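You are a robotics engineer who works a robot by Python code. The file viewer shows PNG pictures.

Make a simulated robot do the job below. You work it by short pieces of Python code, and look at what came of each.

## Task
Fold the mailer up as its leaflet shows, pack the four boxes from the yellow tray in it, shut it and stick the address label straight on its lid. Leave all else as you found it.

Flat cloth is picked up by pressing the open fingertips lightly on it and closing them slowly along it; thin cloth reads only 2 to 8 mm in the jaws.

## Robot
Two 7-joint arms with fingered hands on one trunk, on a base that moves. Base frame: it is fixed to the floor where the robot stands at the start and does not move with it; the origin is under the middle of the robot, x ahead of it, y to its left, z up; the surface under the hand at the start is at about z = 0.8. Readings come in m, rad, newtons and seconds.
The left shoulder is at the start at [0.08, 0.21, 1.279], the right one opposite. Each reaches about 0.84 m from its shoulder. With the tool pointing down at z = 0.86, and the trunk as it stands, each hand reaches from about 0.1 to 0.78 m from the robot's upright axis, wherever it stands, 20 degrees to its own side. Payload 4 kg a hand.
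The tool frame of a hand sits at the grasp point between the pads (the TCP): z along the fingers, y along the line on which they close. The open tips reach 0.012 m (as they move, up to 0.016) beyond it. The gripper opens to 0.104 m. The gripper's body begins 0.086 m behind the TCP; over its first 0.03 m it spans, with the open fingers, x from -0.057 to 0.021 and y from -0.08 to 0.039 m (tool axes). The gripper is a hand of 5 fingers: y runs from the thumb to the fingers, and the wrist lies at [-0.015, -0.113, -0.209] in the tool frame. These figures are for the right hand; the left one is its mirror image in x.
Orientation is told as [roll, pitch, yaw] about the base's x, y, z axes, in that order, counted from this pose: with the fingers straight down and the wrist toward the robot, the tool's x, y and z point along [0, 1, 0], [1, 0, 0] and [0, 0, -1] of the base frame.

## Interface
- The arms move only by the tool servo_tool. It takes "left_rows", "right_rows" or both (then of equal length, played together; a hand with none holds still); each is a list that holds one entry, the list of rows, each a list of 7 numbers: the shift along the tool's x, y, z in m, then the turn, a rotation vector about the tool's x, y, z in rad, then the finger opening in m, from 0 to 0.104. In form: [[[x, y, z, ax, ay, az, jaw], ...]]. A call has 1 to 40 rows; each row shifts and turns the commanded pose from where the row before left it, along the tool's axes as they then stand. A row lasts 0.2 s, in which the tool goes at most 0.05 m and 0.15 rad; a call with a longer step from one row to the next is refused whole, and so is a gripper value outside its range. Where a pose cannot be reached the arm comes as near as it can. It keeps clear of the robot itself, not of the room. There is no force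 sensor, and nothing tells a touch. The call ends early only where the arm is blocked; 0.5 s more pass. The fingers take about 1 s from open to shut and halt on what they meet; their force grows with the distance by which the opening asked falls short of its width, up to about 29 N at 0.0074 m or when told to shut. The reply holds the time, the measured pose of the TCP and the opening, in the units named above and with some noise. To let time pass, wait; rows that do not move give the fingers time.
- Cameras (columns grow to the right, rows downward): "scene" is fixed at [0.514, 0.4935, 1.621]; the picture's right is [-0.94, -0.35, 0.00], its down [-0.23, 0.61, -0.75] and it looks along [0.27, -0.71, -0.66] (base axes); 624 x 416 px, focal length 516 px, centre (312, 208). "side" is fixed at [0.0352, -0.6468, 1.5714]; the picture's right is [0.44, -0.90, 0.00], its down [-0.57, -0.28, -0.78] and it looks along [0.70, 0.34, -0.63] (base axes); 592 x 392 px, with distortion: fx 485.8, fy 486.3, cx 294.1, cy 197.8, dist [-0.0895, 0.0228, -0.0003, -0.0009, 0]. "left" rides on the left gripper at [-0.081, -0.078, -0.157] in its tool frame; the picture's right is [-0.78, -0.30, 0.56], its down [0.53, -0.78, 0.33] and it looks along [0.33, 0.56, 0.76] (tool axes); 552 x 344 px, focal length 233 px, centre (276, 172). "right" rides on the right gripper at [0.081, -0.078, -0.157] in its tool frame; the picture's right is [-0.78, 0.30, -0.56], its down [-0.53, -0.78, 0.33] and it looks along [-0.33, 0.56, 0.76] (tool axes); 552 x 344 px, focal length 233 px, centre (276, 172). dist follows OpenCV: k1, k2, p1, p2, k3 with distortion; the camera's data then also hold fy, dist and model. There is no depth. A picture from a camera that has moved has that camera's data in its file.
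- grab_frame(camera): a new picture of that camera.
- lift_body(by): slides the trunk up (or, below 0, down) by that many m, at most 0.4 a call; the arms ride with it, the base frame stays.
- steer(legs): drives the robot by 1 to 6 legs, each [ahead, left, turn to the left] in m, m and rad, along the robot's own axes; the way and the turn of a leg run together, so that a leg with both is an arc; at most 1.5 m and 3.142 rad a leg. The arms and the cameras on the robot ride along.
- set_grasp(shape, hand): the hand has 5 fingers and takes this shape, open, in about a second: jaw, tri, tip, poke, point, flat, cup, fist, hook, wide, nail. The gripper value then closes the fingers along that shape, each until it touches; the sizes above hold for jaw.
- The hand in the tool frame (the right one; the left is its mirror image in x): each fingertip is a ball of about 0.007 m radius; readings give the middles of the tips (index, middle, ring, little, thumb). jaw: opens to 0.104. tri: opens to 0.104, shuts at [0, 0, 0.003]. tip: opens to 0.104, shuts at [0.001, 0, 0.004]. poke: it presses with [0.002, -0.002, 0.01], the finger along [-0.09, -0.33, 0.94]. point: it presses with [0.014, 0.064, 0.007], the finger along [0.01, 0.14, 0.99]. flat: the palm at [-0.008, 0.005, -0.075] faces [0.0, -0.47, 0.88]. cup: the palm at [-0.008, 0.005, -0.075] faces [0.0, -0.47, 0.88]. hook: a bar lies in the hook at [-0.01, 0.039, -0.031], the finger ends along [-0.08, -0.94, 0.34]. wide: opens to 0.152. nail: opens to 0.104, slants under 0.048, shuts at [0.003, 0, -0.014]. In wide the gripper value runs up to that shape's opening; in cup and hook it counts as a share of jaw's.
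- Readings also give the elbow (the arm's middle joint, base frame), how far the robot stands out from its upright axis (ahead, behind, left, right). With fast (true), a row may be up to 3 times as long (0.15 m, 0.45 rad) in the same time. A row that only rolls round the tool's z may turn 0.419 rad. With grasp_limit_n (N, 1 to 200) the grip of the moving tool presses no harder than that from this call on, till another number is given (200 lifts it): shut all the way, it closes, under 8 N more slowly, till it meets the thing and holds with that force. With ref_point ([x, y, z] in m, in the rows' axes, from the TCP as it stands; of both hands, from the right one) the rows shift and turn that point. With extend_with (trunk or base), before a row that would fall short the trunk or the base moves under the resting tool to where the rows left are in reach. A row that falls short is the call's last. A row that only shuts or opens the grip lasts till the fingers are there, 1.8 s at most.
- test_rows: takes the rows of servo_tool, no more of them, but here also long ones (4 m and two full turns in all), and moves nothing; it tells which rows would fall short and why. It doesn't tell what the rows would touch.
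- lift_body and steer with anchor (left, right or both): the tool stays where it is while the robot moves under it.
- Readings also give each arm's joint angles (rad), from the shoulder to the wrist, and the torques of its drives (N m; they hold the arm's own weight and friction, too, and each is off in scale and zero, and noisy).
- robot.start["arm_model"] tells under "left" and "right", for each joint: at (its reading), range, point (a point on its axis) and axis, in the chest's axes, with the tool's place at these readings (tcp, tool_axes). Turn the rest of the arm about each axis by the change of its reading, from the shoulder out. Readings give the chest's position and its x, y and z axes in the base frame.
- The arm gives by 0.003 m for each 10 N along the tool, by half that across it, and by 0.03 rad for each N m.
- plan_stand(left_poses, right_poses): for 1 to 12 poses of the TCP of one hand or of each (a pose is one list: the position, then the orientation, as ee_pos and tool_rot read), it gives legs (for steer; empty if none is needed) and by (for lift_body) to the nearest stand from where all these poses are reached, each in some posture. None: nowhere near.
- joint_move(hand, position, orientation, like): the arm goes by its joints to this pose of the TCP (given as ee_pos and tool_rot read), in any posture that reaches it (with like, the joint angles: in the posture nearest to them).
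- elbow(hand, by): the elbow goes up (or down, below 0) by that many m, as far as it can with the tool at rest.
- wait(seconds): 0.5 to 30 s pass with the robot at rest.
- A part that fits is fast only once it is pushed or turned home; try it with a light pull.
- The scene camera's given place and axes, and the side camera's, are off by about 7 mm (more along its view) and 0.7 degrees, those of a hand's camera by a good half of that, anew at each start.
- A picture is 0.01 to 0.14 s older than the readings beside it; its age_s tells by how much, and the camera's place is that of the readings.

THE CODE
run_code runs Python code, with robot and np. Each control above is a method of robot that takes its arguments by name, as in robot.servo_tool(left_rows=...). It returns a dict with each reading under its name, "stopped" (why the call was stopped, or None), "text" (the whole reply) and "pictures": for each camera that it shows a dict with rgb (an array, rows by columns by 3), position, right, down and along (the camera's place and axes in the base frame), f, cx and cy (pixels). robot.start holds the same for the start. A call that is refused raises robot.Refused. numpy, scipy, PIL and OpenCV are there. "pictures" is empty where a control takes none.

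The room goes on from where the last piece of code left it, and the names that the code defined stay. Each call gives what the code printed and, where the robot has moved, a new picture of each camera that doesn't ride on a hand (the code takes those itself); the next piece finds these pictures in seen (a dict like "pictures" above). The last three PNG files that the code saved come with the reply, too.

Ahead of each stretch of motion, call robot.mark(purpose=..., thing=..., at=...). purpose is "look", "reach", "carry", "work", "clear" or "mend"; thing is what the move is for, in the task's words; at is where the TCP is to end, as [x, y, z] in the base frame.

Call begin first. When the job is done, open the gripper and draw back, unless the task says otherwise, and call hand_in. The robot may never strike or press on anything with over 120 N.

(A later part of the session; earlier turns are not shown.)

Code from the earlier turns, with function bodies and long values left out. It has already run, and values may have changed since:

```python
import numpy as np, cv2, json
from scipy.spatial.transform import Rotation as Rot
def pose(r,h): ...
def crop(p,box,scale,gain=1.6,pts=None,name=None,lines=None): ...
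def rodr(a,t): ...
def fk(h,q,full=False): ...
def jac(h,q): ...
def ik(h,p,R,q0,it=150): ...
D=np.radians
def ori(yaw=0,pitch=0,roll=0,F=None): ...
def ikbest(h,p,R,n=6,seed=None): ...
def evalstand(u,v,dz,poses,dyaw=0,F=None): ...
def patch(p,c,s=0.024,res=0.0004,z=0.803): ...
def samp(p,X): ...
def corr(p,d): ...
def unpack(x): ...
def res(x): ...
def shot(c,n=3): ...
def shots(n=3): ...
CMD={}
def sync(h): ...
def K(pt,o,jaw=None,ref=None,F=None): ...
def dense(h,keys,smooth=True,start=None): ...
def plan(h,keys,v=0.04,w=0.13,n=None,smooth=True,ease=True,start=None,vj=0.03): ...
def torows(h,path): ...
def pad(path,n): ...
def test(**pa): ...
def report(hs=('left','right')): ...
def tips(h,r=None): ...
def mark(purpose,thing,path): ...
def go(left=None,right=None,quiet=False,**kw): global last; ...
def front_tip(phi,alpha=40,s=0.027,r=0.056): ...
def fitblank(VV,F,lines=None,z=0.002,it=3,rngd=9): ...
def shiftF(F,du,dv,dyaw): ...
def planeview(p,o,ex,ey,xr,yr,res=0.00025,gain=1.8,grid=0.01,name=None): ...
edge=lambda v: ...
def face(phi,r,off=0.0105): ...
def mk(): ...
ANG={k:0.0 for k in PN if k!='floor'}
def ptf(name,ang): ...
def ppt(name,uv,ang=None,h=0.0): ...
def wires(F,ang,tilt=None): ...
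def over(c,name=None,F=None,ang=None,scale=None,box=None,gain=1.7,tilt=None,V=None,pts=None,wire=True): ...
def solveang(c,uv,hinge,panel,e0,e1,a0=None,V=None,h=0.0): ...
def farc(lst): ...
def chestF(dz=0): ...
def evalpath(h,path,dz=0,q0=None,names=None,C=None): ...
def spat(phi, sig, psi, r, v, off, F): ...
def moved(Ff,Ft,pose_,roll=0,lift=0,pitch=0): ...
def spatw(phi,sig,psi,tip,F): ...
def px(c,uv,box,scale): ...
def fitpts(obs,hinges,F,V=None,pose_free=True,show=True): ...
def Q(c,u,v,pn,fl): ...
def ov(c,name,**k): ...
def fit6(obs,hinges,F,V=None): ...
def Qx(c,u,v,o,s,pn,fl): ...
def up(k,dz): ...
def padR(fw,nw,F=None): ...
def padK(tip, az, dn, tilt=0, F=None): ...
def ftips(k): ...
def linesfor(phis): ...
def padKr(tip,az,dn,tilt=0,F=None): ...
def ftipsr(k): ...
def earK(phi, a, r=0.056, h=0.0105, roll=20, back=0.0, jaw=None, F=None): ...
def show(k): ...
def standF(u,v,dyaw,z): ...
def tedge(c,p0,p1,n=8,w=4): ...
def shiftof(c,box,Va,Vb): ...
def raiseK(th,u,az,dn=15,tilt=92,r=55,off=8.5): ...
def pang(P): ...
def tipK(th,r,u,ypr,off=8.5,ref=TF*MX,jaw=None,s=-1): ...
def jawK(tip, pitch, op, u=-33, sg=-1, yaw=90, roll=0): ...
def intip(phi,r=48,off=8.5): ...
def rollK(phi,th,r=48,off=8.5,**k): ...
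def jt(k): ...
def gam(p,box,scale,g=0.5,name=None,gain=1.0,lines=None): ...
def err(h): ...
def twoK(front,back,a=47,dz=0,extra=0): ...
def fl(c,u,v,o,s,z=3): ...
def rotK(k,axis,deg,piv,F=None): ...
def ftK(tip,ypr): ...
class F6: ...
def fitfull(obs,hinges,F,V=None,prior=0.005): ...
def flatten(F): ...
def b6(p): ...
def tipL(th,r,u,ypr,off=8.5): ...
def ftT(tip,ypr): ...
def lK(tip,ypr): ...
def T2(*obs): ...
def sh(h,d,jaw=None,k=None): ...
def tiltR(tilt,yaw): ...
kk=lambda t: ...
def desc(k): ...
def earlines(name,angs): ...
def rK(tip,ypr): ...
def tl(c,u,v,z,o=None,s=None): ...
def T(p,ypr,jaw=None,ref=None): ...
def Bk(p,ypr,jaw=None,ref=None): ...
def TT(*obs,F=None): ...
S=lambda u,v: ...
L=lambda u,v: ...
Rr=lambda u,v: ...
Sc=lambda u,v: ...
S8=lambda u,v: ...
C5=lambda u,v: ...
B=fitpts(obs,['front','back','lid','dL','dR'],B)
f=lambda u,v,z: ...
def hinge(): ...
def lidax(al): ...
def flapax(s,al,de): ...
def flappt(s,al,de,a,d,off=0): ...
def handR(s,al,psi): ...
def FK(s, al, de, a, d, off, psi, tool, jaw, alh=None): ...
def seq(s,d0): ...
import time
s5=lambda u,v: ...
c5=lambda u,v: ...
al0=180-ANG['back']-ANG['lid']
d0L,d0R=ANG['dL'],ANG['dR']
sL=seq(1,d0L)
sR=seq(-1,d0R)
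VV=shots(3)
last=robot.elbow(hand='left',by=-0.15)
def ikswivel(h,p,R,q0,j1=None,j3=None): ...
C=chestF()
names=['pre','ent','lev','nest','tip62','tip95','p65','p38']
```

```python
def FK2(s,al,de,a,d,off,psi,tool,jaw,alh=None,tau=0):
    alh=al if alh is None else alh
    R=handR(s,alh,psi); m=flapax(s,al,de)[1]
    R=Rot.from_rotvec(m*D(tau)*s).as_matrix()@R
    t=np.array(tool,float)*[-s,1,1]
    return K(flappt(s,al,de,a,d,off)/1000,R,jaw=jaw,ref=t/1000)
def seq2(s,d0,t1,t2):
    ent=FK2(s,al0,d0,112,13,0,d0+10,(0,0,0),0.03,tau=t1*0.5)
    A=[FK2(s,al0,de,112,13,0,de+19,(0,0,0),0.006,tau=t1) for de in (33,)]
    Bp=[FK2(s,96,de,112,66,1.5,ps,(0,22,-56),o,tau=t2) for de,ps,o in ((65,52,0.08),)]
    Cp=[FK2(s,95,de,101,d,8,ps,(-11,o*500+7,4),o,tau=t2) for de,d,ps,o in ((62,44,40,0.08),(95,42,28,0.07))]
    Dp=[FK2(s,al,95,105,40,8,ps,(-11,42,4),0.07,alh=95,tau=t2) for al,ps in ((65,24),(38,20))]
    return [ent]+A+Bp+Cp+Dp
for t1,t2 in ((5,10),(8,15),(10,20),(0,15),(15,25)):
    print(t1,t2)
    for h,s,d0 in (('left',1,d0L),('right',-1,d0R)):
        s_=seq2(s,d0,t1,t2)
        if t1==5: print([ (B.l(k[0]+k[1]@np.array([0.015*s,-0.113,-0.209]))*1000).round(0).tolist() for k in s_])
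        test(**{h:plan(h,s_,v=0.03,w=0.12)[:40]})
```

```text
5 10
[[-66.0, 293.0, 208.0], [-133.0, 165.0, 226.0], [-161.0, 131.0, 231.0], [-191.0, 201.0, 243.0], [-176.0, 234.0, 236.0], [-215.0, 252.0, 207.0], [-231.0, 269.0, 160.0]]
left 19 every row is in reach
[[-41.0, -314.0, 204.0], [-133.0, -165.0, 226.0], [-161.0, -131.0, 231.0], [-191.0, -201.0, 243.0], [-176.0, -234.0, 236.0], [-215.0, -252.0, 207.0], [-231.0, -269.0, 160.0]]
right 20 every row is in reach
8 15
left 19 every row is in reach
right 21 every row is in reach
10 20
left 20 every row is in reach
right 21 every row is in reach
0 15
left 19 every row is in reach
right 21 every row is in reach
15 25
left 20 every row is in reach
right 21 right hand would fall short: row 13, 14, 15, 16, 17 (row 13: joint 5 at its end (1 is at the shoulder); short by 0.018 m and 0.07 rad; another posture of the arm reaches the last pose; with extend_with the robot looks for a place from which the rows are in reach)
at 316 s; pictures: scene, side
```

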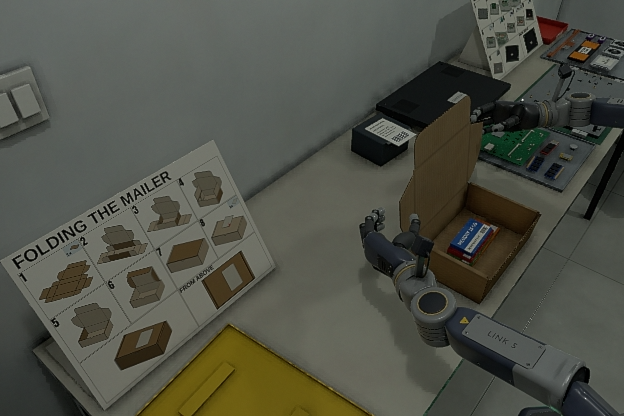

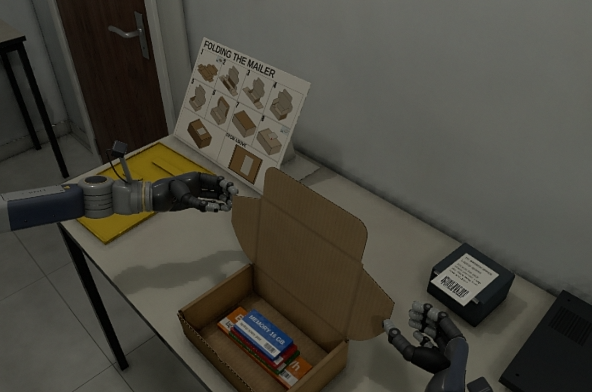

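```python
P={}
for h,s,d0 in (('left',1,d0L),('right',-1,d0R)):
    ks=[FK2(s,al0,d0,112,45,0,d0+10,(0,0,0),0.035,tau=2),FK2(s,al0,d0,112,15,0,d0+13,(0,0,0),0.016,tau=4),FK2(s,al0,12,112,13,0,30,(0,0,0),0.006,tau=5),FK2(s,al0,23,112,13,0,42,(0,0,0),0.006,tau=6),FK2(s,al0,33,112,13,0,52,(0,0,0),0.006,tau=6)]
    P[h]=plan(h,ks,v=0.025,w=0.09,vj=0.015,n=14)
print(len(P['left']),len(P['right'])); test(**P)
robot.mark(purpose='work',thing="dust flaps of the mailer's lid",at=[round(float(a),4) for a in P['right'][-1][0]])
go(**P,grasp_limit_n=200)
time.sleep(0.6); VV=shots(3); ANG.update(dL=33,dR=33); W=wires(B,ANG)
gam(VV['side'],(130,150,440,392),4,0.7,'a.png',1.3,lines=W)
ov('left','b.png'); ov('right','c.png')
for h in ('left','right'): print(last[h+'_fingertips'])
```

```text
14 14
left 14 every row is in reach
right 14 every row is in reach
t 319.3 chest z 1.2777
left tcp [ 97.9 124.4 187.4] ypr [ 51.7   3.7 -76.5] err [-0.9 -0.7 -0.5] [ 0.4  0.2 -0.3] gap 0.0063 q [ 1.4   0.3  -1.83  1.71 -0.69 -0.52  2.5 ] tau [-0.66, 1.07, 1.27, 10.72, -0.83, 0.98, -0.15]
right tcp [ 100.4 -125.5  188.6] ypr [-51.7   3.9  77.1] err [ 1.6 -0.4  0.7] [ 0.2 -0.2  0.4] gap 0.0077 q [ 1.08  0.73 -1.95  1.7   2.41  0.82 -0.09] tau [-0.9, 6.4, 3.91, 5.39, -1.08, -0.27, 0.03]
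[[-0.0062, 0.0071, 0.0025], [0.0102, 0.0083, 0.0032], [0.0274, 0.0067, 0.0006], [0.0413, 0.0118, -0.0121], [0.0003, -0.0089, 0.0023]]
[[0.0062, 0.0086, 0.0026], [-0.0106, 0.0071, 0.0028], [-0.0273, 0.0074, 0.0009], [-0.0428, 0.0116, -0.0121], [0.0007, -0.0061, 0.0011]]
at 319 s; pictures: scene, side, a.png, b.png, c.png
```

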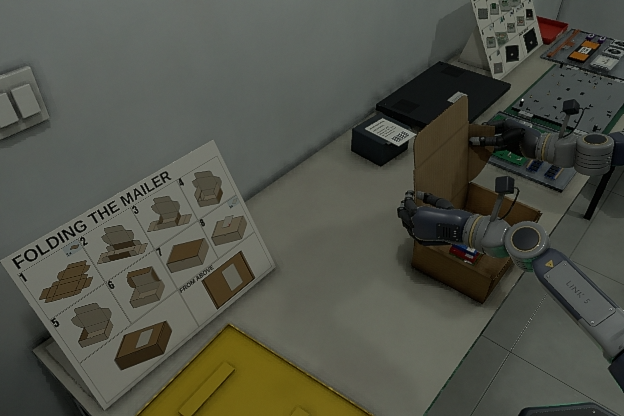

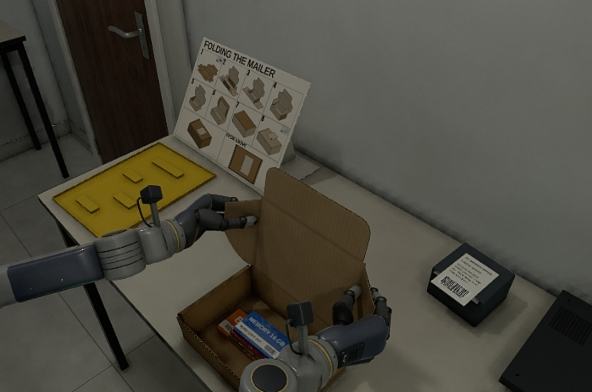

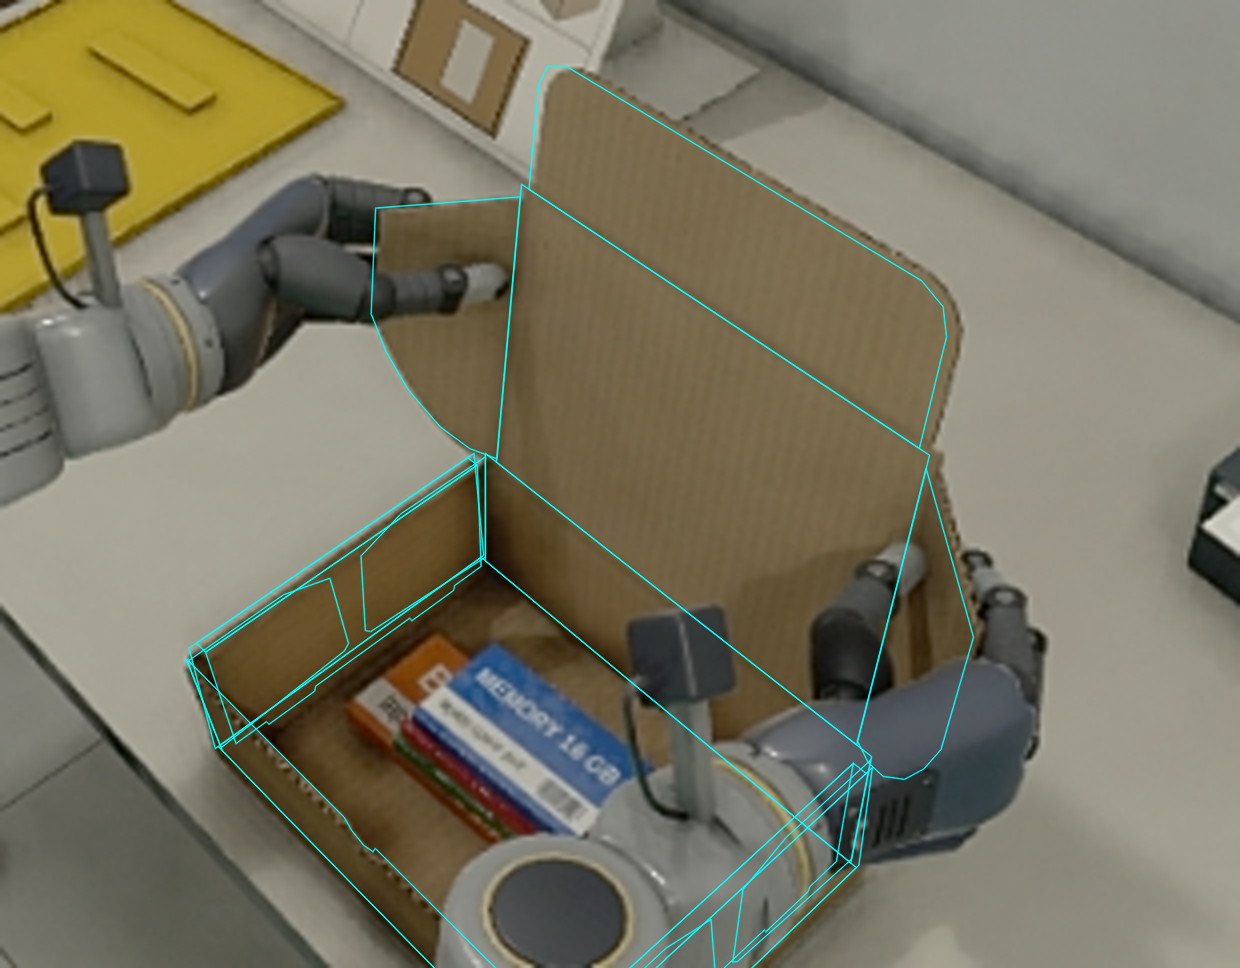

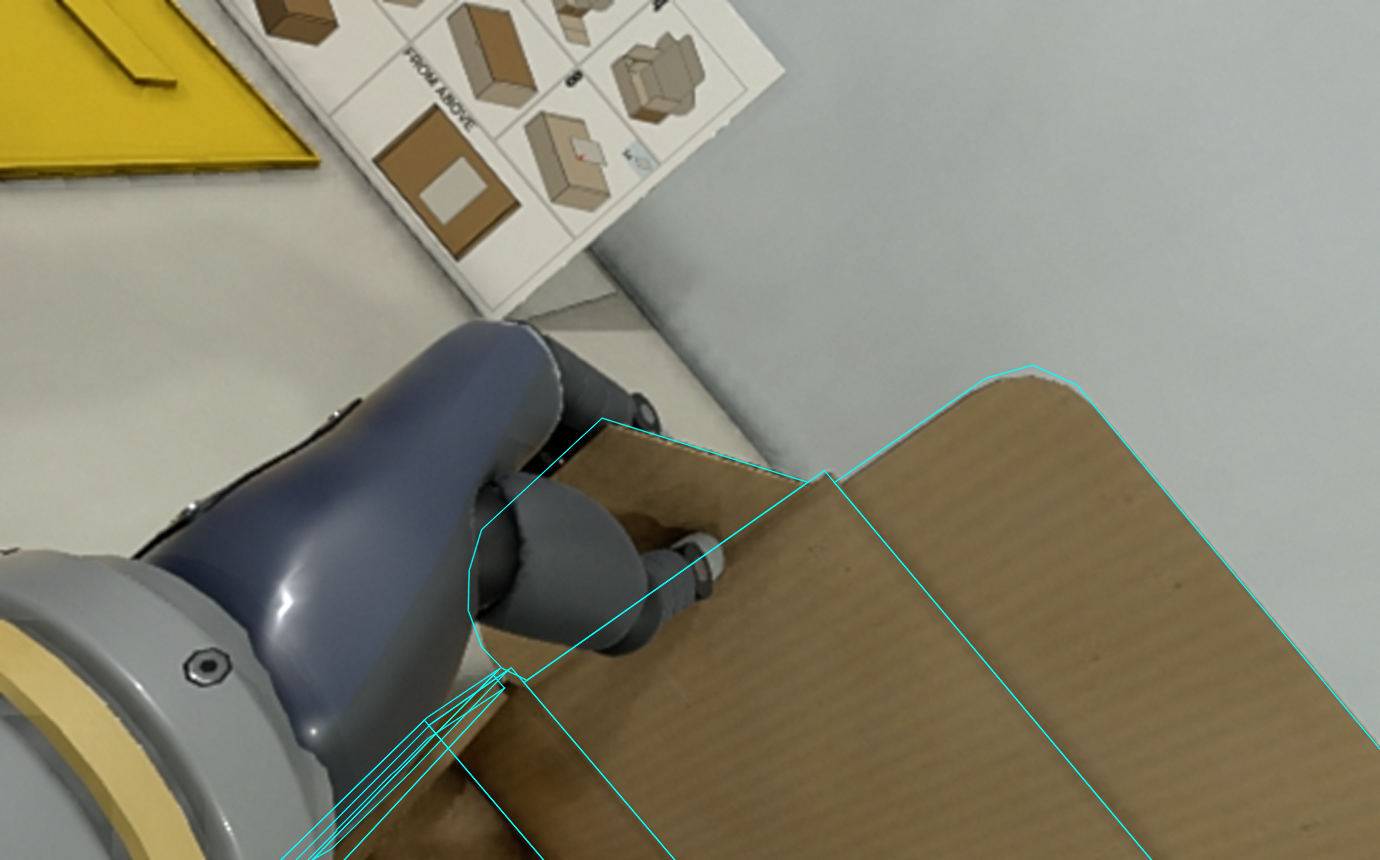

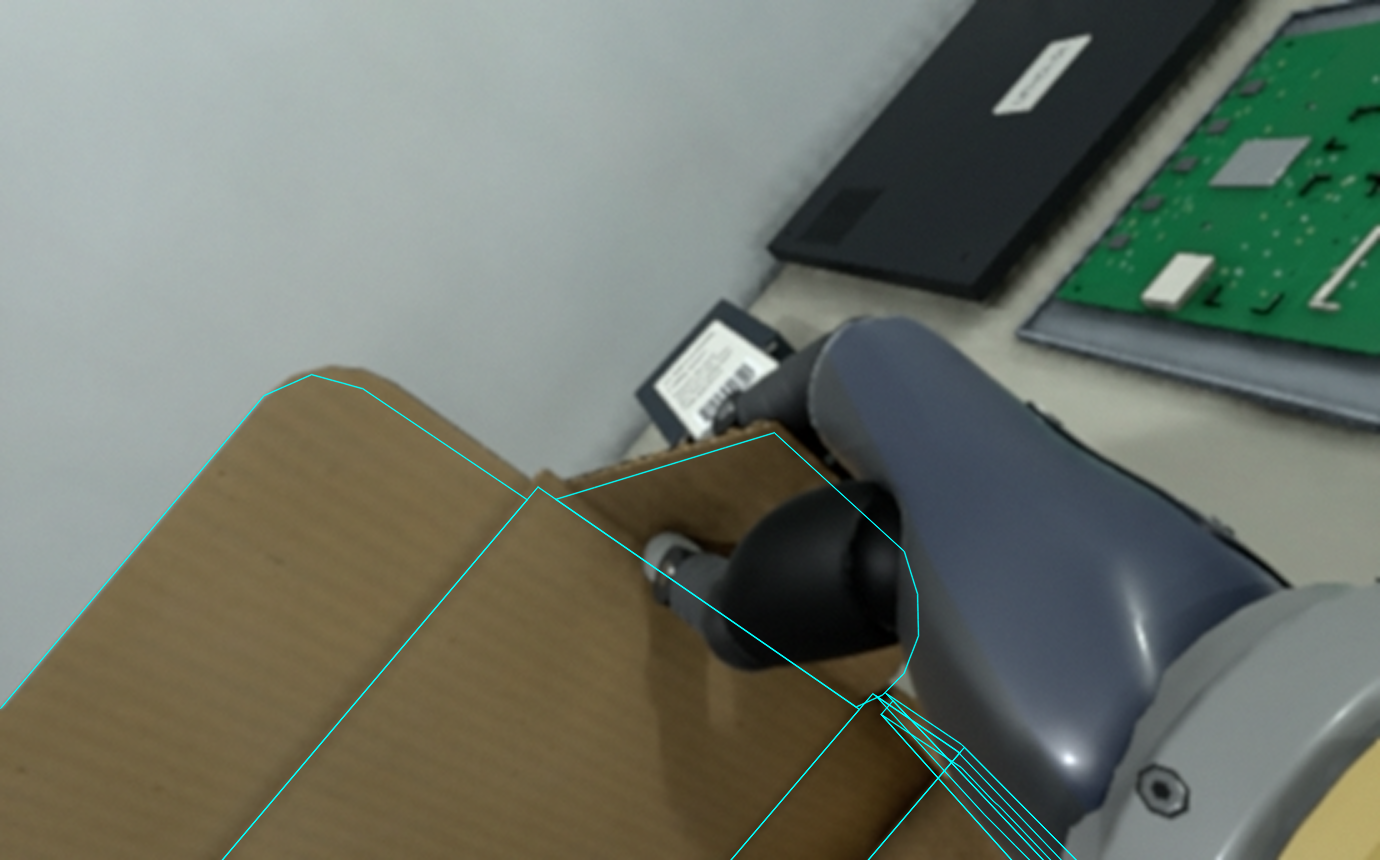

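```python
VLAB2=dict(VV)
W=wires(B,ANG)
gam(VV['side'],(165,240,300,392),8,0.6,'a.png',1.4,lines=W)
gam(VV['scene'],(390,85,560,320),5,0.7,'b.png',1.5,lines=W)
gam(VV['side'],(165,240,300,392),8,0.6,'c.png',1.4)
```

```text
at 319 s; pictures: a.png, b.png, c.png
```

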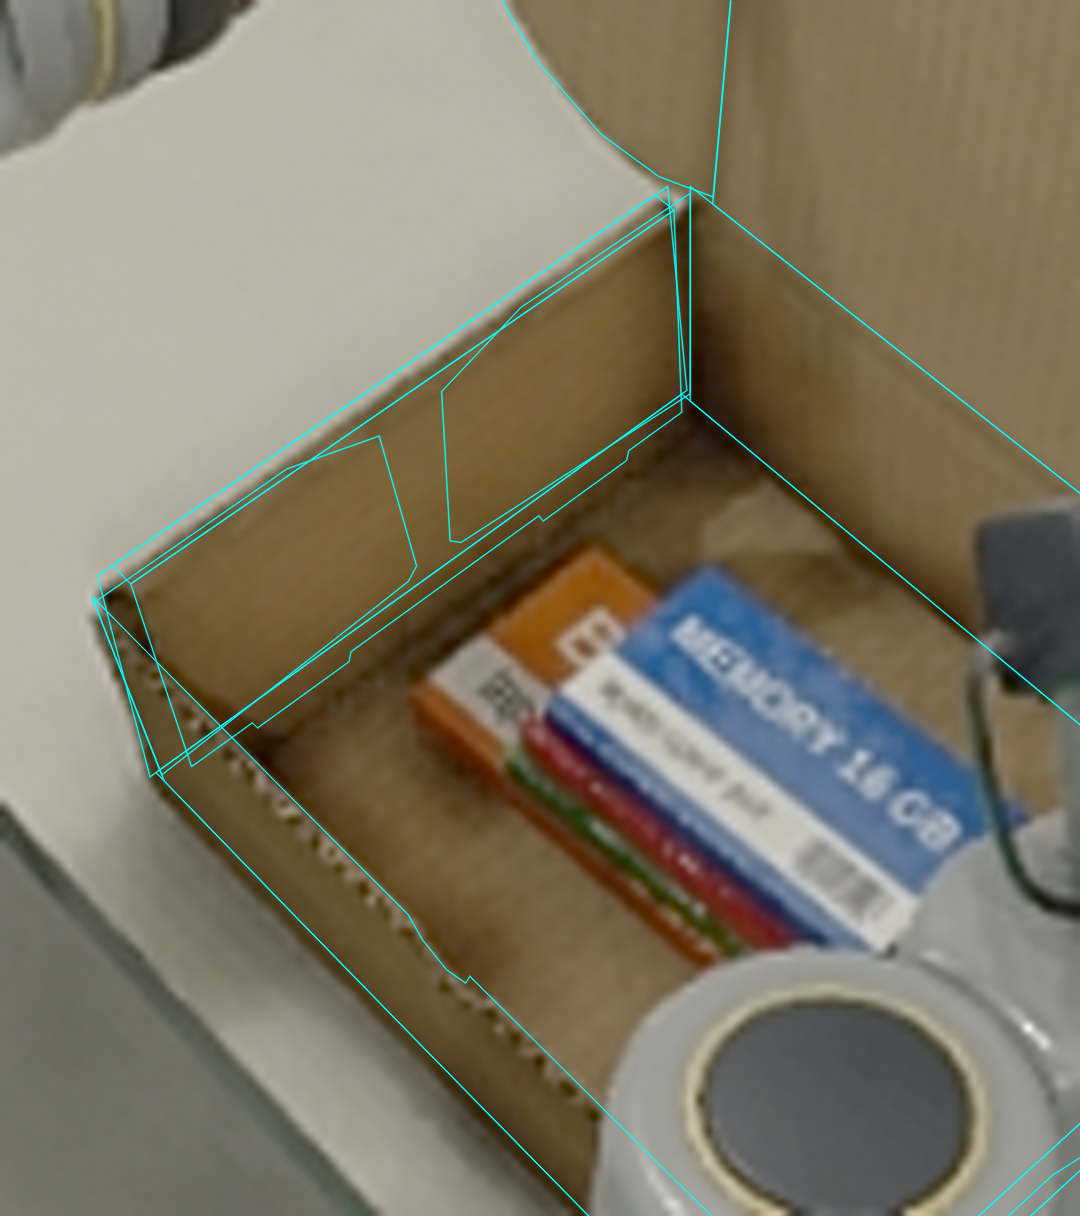

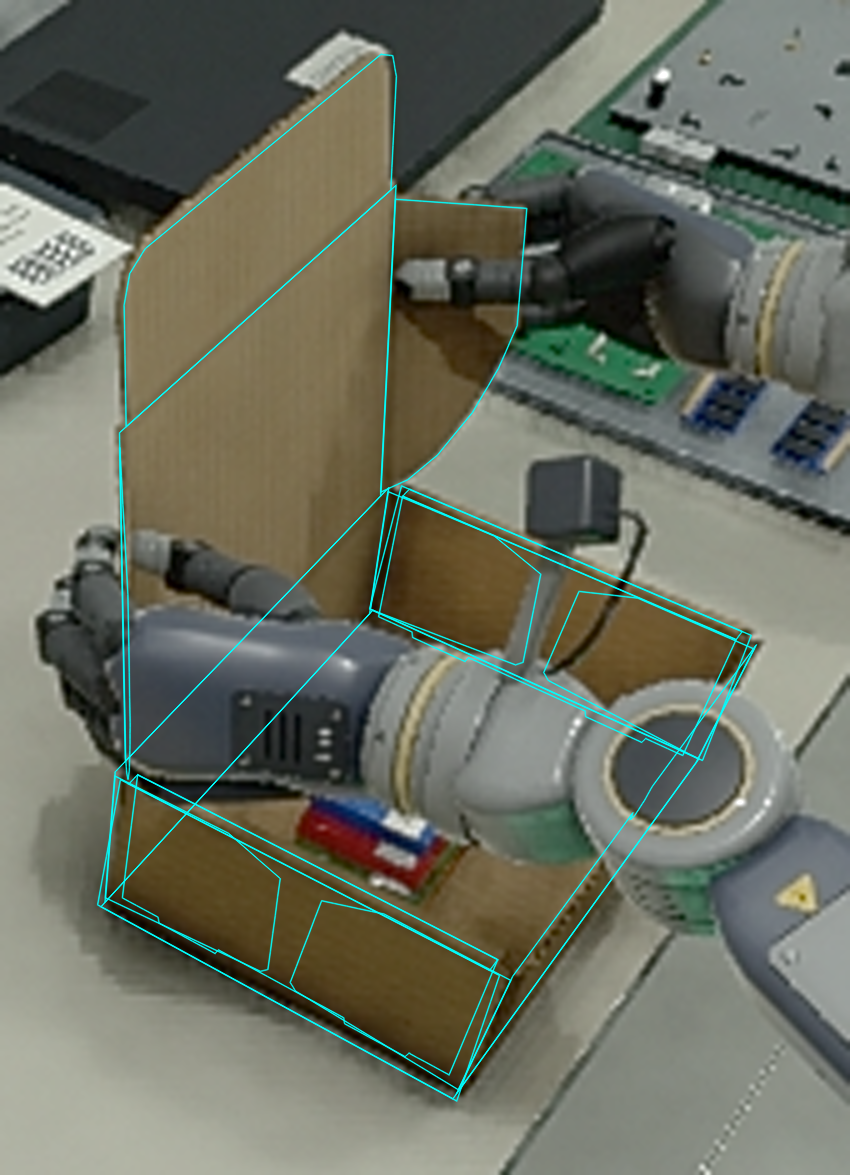

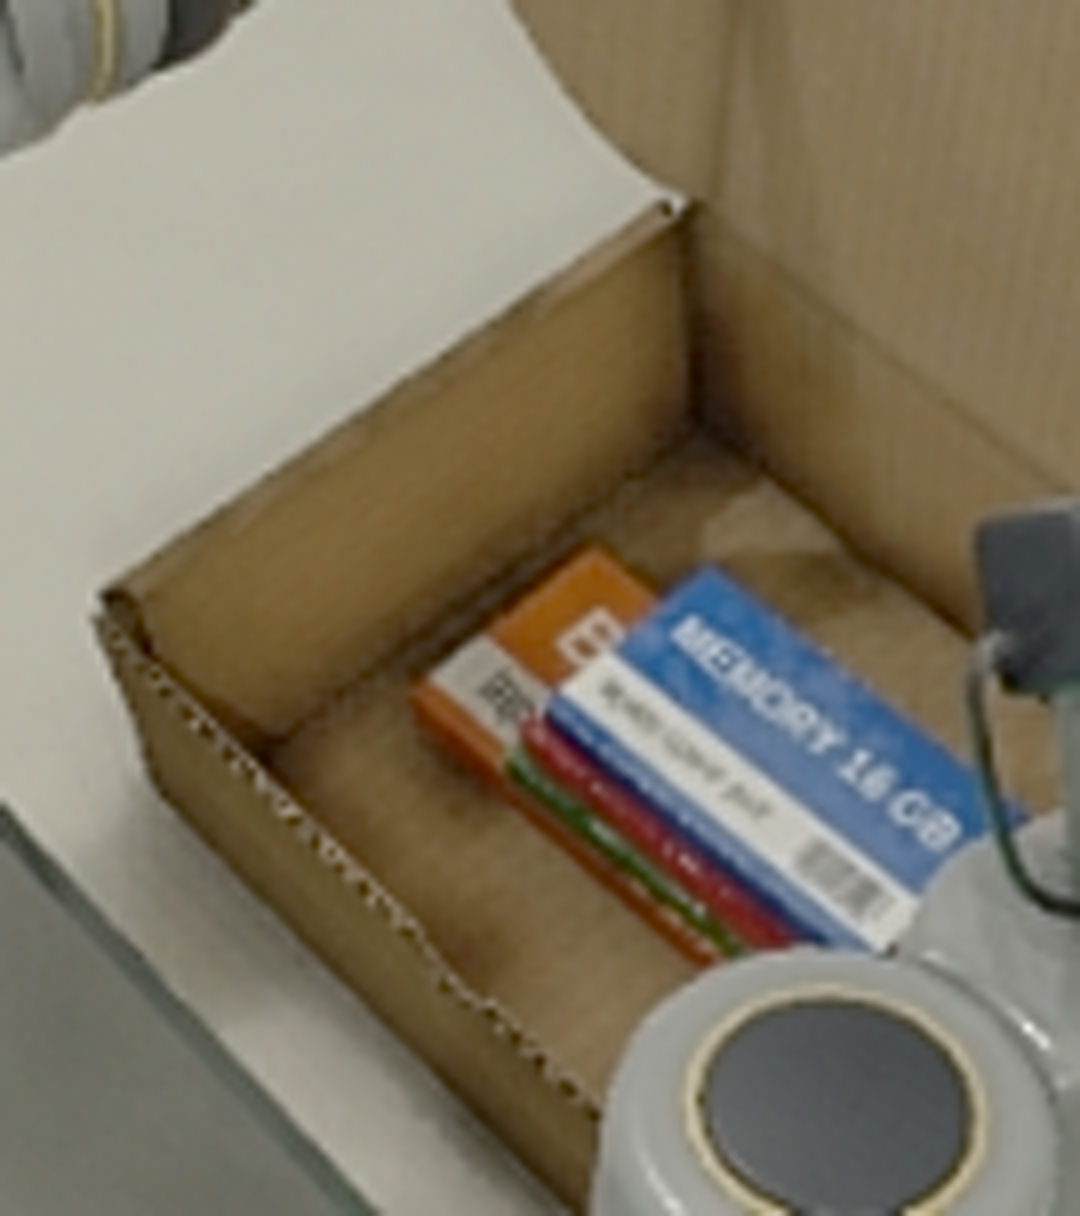

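```python
px=lambda o,s:(lambda u,v:np.array([u,v])/s+o)
s8=px((165,240),8); s4=px((130,150),4); c5=px((390,85),5); h2=px((0,0),2.5)
obs=[('side',s8(97,620),'front',(-156.5,122.4)),('side',s8(692,200),'back',(156.3,122.4)),('side',s4(938,453),'lid',(315.6,-114.2)),('side',s4(378,208),'dL',(287,180)),('side',s4(982,636),'dR',(287,-180)),
('scene',c5(759,643),'front',(-156.5,-122.4)),('scene',c5(526,208),'dR',(287,-180)),('scene',c5(117,430),'lid',(315.6,114.2)),
('left',h2(604,422),'dL',(287,180)),('left',h2(828,474),'lid',(315.6,114.2)),('right',h2(772,423),'dR',(287,-180)),('right',h2(545,473),'lid',(315.6,-114.2))]
Bn=fitpts(obs,['lid','dL','dR'],B)
for h,s,n in (('left',1,'dL'),('right',-1,'dR')):
    p,R=pose(last,h)
    for fl_ in ((156.3+112,s*180),(156.3+112,s*114.2)):
        print(h,(R.T@(Bn.w(ppt(n,fl_,ANG))-p)*1000).round(1))
```

```text
shift [-1.2 -3.9] 0.77 {'lid': -6.1, 'dL': 31.5, 'dR': 34.9} res [0.4 0.5 0.5 0.3 0.3 1.  0.9 0.7 1.5 0.8 0.2 1.3]
left [  5.   16.6 -48.1]
left [-1.8 -5.3 13.6]
right [ -5.5  17.9 -50.5]
right [ 0.3 -1.8 12.1]
at 319 s; pictures: none, as the robot has not moved
```

```python
B=Bn; P={}
for h,s in (('left',1),('right',-1)):
    ks=[FK2(s,100,38,112,66,1.5,53,(0,21,-53),0.022,tau=7),FK2(s,99,46,112,66,1.5,54,(0,22,-56),0.048,tau=9),FK2(s,97.5,56,112,66,1.5,53,(0,22,-56),0.068,tau=11),FK2(s,96,65,112,66,1.5,52,(0,22,-56),0.08,tau=12)]
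    P[h]=plan(h,ks,v=0.008,w=0.06,vj=0.012,n=9)
    rest=seq2(s,0,6,12)[3:]
    test(**{h:P[h]+plan(h,rest,v=0.03,w=0.12,start=P[h][-1])})
print(len(P['left']),len(P['right']))
robot.mark(purpose='work',thing="dust flaps of the mailer's lid",at=[round(float(a),4) for a in P['right'][-1][0]])
go(**P)
time.sleep(0.6); VV=shots(3); ANG.update(dL=65,dR=65,lid=180-96-ANG['back']); W=wires(B,ANG)
gam(VV['side'],(130,150,440,392),4,0.7,'a.png',1.3,lines=W)
ov('left','b.png'); ov('right','c.png')
for h in ('left','right'): print(last[h+'_fingertips'])
```

```text
left 18 every row is in reach
right 18 every row is in reach
9 9
t 321.6 chest z 1.2773
left tcp [ 68.4  92.  180.5] ypr [ 52.6   5.9 -73.2] err [-0.1 -0.1  0. ] [ 0.5 -0.  -0.1] gap 0.0791 q [ 1.46  0.27 -2.03  1.79 -0.76 -0.72  2.54] tau [-0.78, -0.39, 0.61, 8.62, -0.62, 1.14, -0.09]
right tcp [ 68.4 -93.1 181.2] ypr [-52.7   6.1  73.4] err [-0.1 -1.   0.7] [-0.2 -0.   0. ] gap 0.0783 q [ 1.05  0.7  -2.    1.78  2.48  0.95 -0.18] tau [-1.65, 5.03, 3.29, 6.02, -1.28, -0.45, 0.03]
[[-0.0052, 0.0483, 0.0024], [0.0116, 0.0489, 0.0026], [0.0271, 0.0471, -0.0002], [0.0411, 0.0534, -0.0168], [0.0005, -0.0483, 0.0032]]
[[0.0068, 0.0469, 0.0041], [-0.0109, 0.048, 0.0047], [-0.0274, 0.0478, -0.0006], [-0.0422, 0.0475, -0.0143], [0.0001, -0.0462, 0.0036]]
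at 322 s; pictures: scene, side, a.png, b.png, c.png
```

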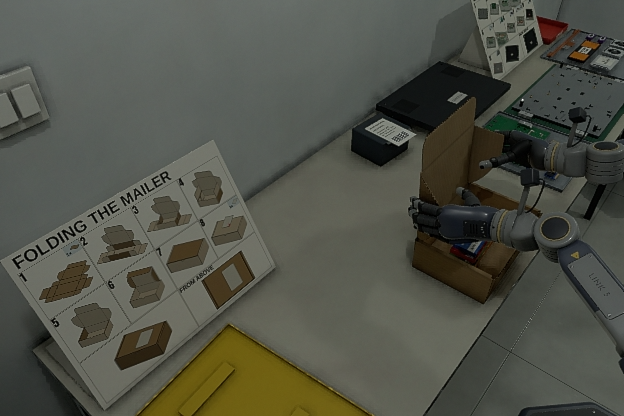

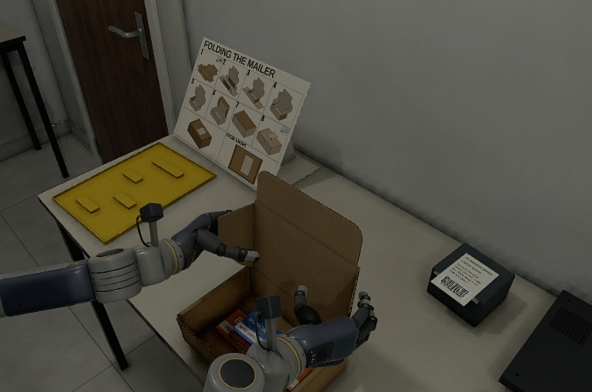

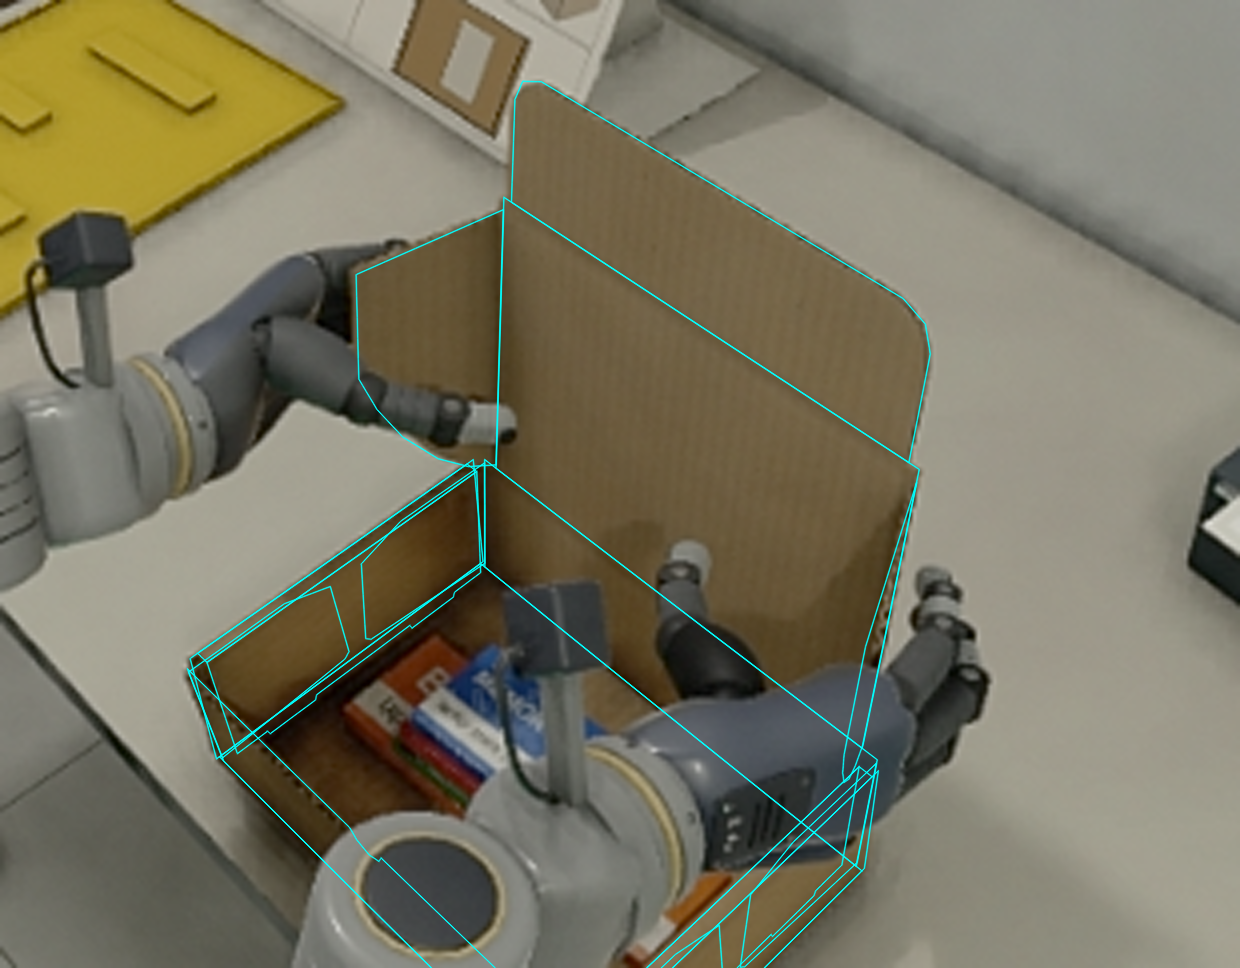

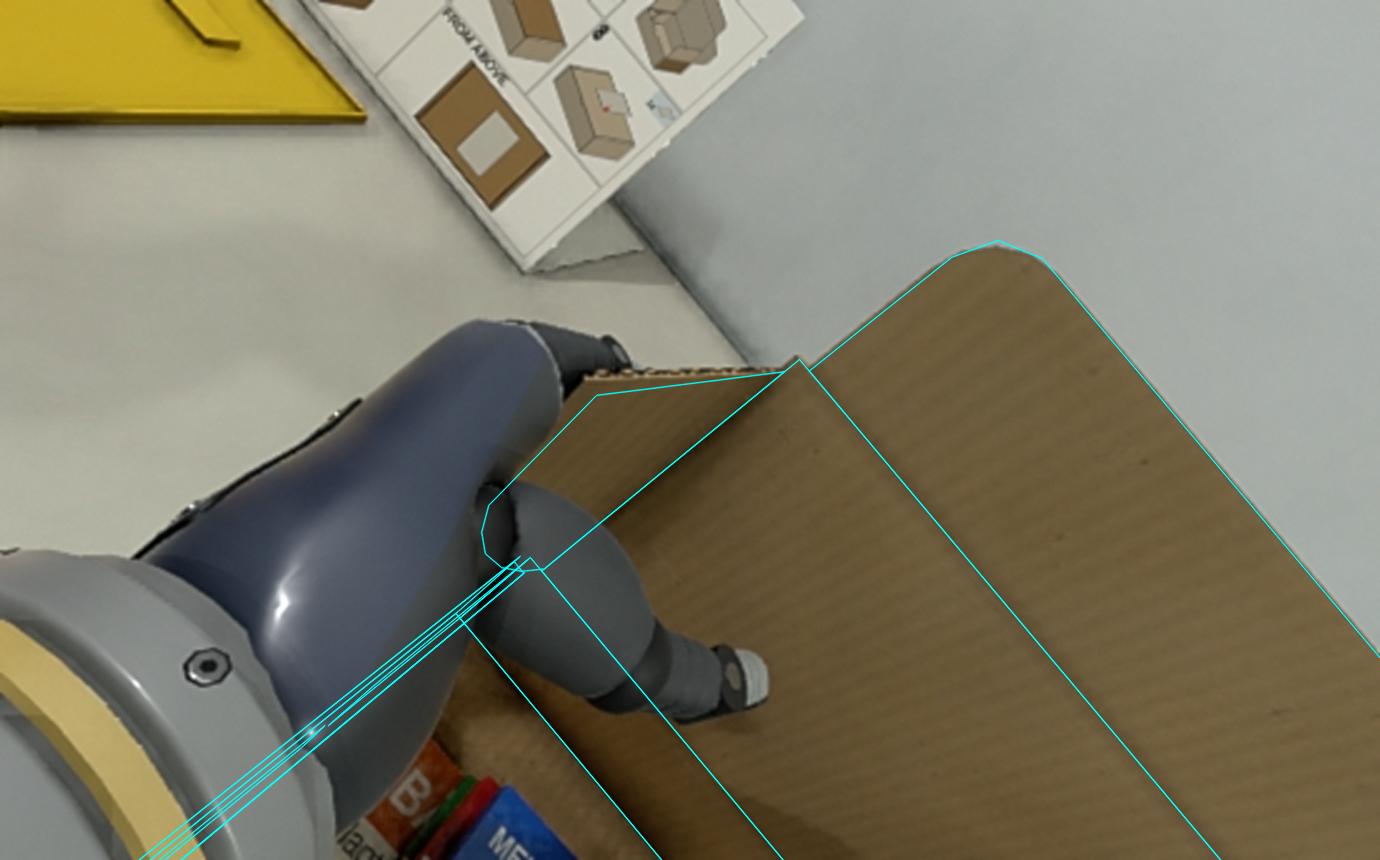

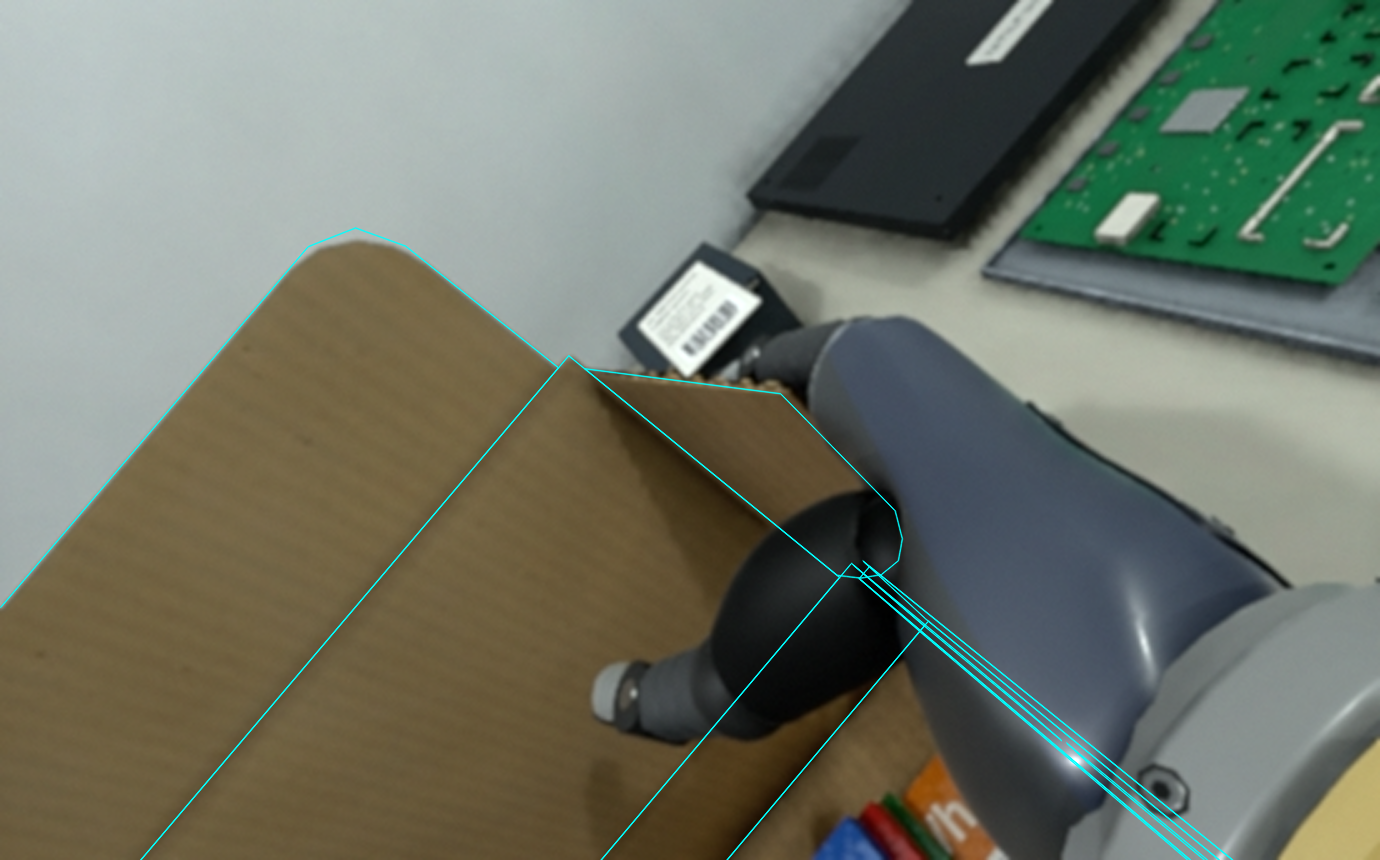

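```python
VLAB3=dict(VV); P={}
def tipK(s,al,de,a,d,ps,o,alh=95,tau=12,off=8.5): return FK2(s,al,de,a,d,off,ps,(-11,o*500+7.5,4),o,alh=alh,tau=tau)
for h,s in (('left',1),('right',-1)):
    k1=[FK2(s,96,70,112,66,1.5,54,(0,26,-56),0.09,tau=12),FK2(s,96,80,112,66,1.5,58,(0,27,-56),0.104,tau=12)]
    k2=[FK2(s,97,58,112,66,1.5,44,(0,27,-56),0.095,tau=12),FK2(s,98,36,112,66,1.5,32,(0,27,-56),0.08,tau=12),tipK(s,98,27,101,30,28,0.07),tipK(s,98,28,101,50,28,0.07)]
    p1=plan(h,k1,v=0.008,w=0.06,vj=0.012,n=4); p2=plan(h,k2,v=0.018,w=0.1,start=p1[-1],n=8)
    k3=[tipK(s,97,de,101,50-7*(de-37)/58,28,0.07) for de in (45,62,80,95)]+[tipK(s,al,95,101,43,ps,0.07) for al,ps in ((80,26),(65,24),(50,22),(38,20))]
    P[h]=p1+p2
    test(**{h:P[h]+plan(h,k3,v=0.03,w=0.12,start=P[h][-1])})
    print([ (B.l(k[0]+k[1]@np.array([0.015*s,-0.113,-0.209]))*1000).round(0).tolist() for k in k1+k2+k3])
print(len(P['left']),len(P['right']))
print(robot.test_rows(left_rows=[torows('left',P['left'])],right_rows=[torows('right',P['right'])])['text'][:300])
```

```text
left 20 left hand would fall short: row 19 (row 19: joint 1 at its end (1 is at the shoulder); short by 0.031 m and 0.035 rad; another posture of the arm reaches the last pose; with extend_with the robot looks for a place from which the rows are in reach)
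[[-163.0, 115.0, 239.0], [-164.0, 89.0, 241.0], [-156.0, 163.0, 242.0], [-129.0, 224.0, 239.0], [-135.0, 259.0, 237.0], [-144.0, 276.0, 239.0], [-157.0, 268.0, 248.0], [-165.0, 257.0, 252.0], [-170.0, 245.0, 251.0], [-172.0, 234.0, 245.0], [-197.0, 244.0, 230.0], [-214.0, 253.0, 210.0], [-225.0, 261.0, 185.0], [-228.0, 269.0, 162.0]]
right 20 every row is in reach
[[-163.0, -115.0, 239.0], [-164.0, -89.0, 241.0], [-156.0, -163.0, 242.0], [-129.0, -224.0, 239.0], [-135.0, -259.0, 237.0], [-144.0, -276.0, 239.0], [-157.0, -268.0, 248.0], [-165.0, -257.0, 252.0], [-170.0, -245.0, 251.0], [-172.0, -234.0, 245.0], [-197.0, -244.0, 230.0], [-214.0, -253.0, 210.0], [-225.0, -261.0, 185.0], [-228.0, -269.0, 162.0]]
13 13
every row is in reach
left fingertips at the last pose, as now bent (base frame): [[0.596, -0.25, 0.995], [0.595, -0.245, 0.978], [0.591, -0.239, 0.964], [0.593, -0.218, 0.954], [0.501, -0.263, 0.996]]
right fingertips at the last pose, as now bent (base frame): [[0.494, -0.558, 0.995], [0.491, -0.5
at 322 s; pictures: scene, side
```

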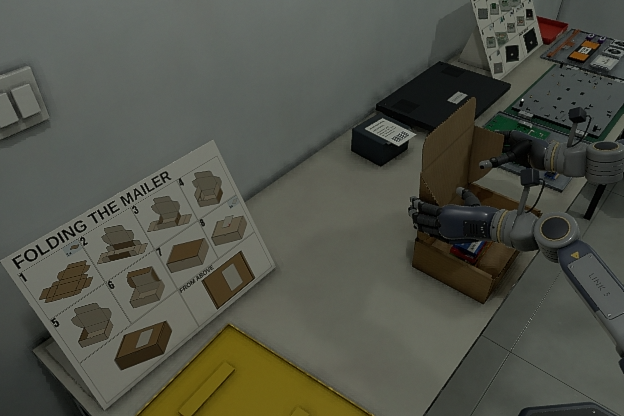

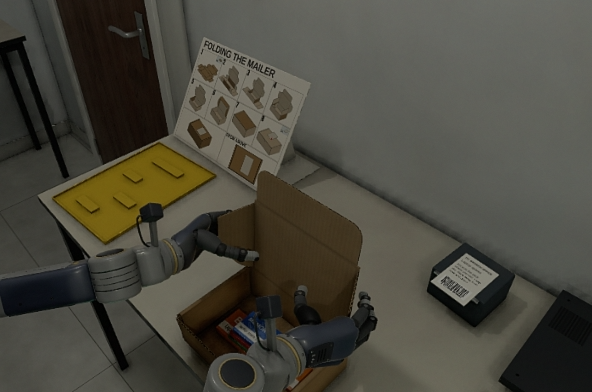

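```python
robot.mark(purpose='work',thing="dust flaps of the mailer's lid",at=[round(float(a),4) for a in P['right'][-1][0]])
go(**P)
time.sleep(0.6); VV=shots(3); ANG.update(dL=37,dR=37,lid=180-98.5-ANG['back']); W=wires(B,ANG)
gam(VV['side'],(130,150,440,392),4,0.7,'a.png',1.3,lines=W)
ov('left','b.png'); ov('right','c.png')
for h in ('left','right'): print(last[h+'_fingertips'])
```

```text
t 324.7 chest z 1.2773
left tcp [ 48.3 144.1 193.6] ypr [ 27.2   4.4 -75.2] err [ 0.1 -0.1  0.2] [ 0.5  0.1 -0.4] gap 0.0705 q [ 1.51  0.82 -2.03  1.78 -0.22 -0.12  2.44] tau [-0.13, 3.15, 3.54, 7.28, -0.36, 0.78, -0.08]
right tcp [  49.6 -144.2  194.6] ypr [-27.4   4.3  75.6] err [ 1.3 -0.   1.2] [-0.2 -0.1  0.2] gap 0.0725 q [ 1.43  0.91 -2.03  1.74  2.4   0.1  -0.08] tau [-0.23, 7.29, 4.38, 4.84, -0.18, 0.09, -0.01]
[[-0.0064, 0.042, 0.0043], [0.0113, 0.0423, 0.0034], [0.0265, 0.0415, 0.0007], [0.0417, 0.0432, -0.0125], [-0.0001, -0.0428, 0.0035]]
[[0.0063, 0.0414, 0.0042], [-0.0108, 0.0425, 0.0045], [-0.0282, 0.0419, -0.0005], [-0.0431, 0.0445, -0.0132], [-0.0002, -0.0435, 0.0034]]
at 325 s; pictures: scene, side, a.png, b.png, c.png
```

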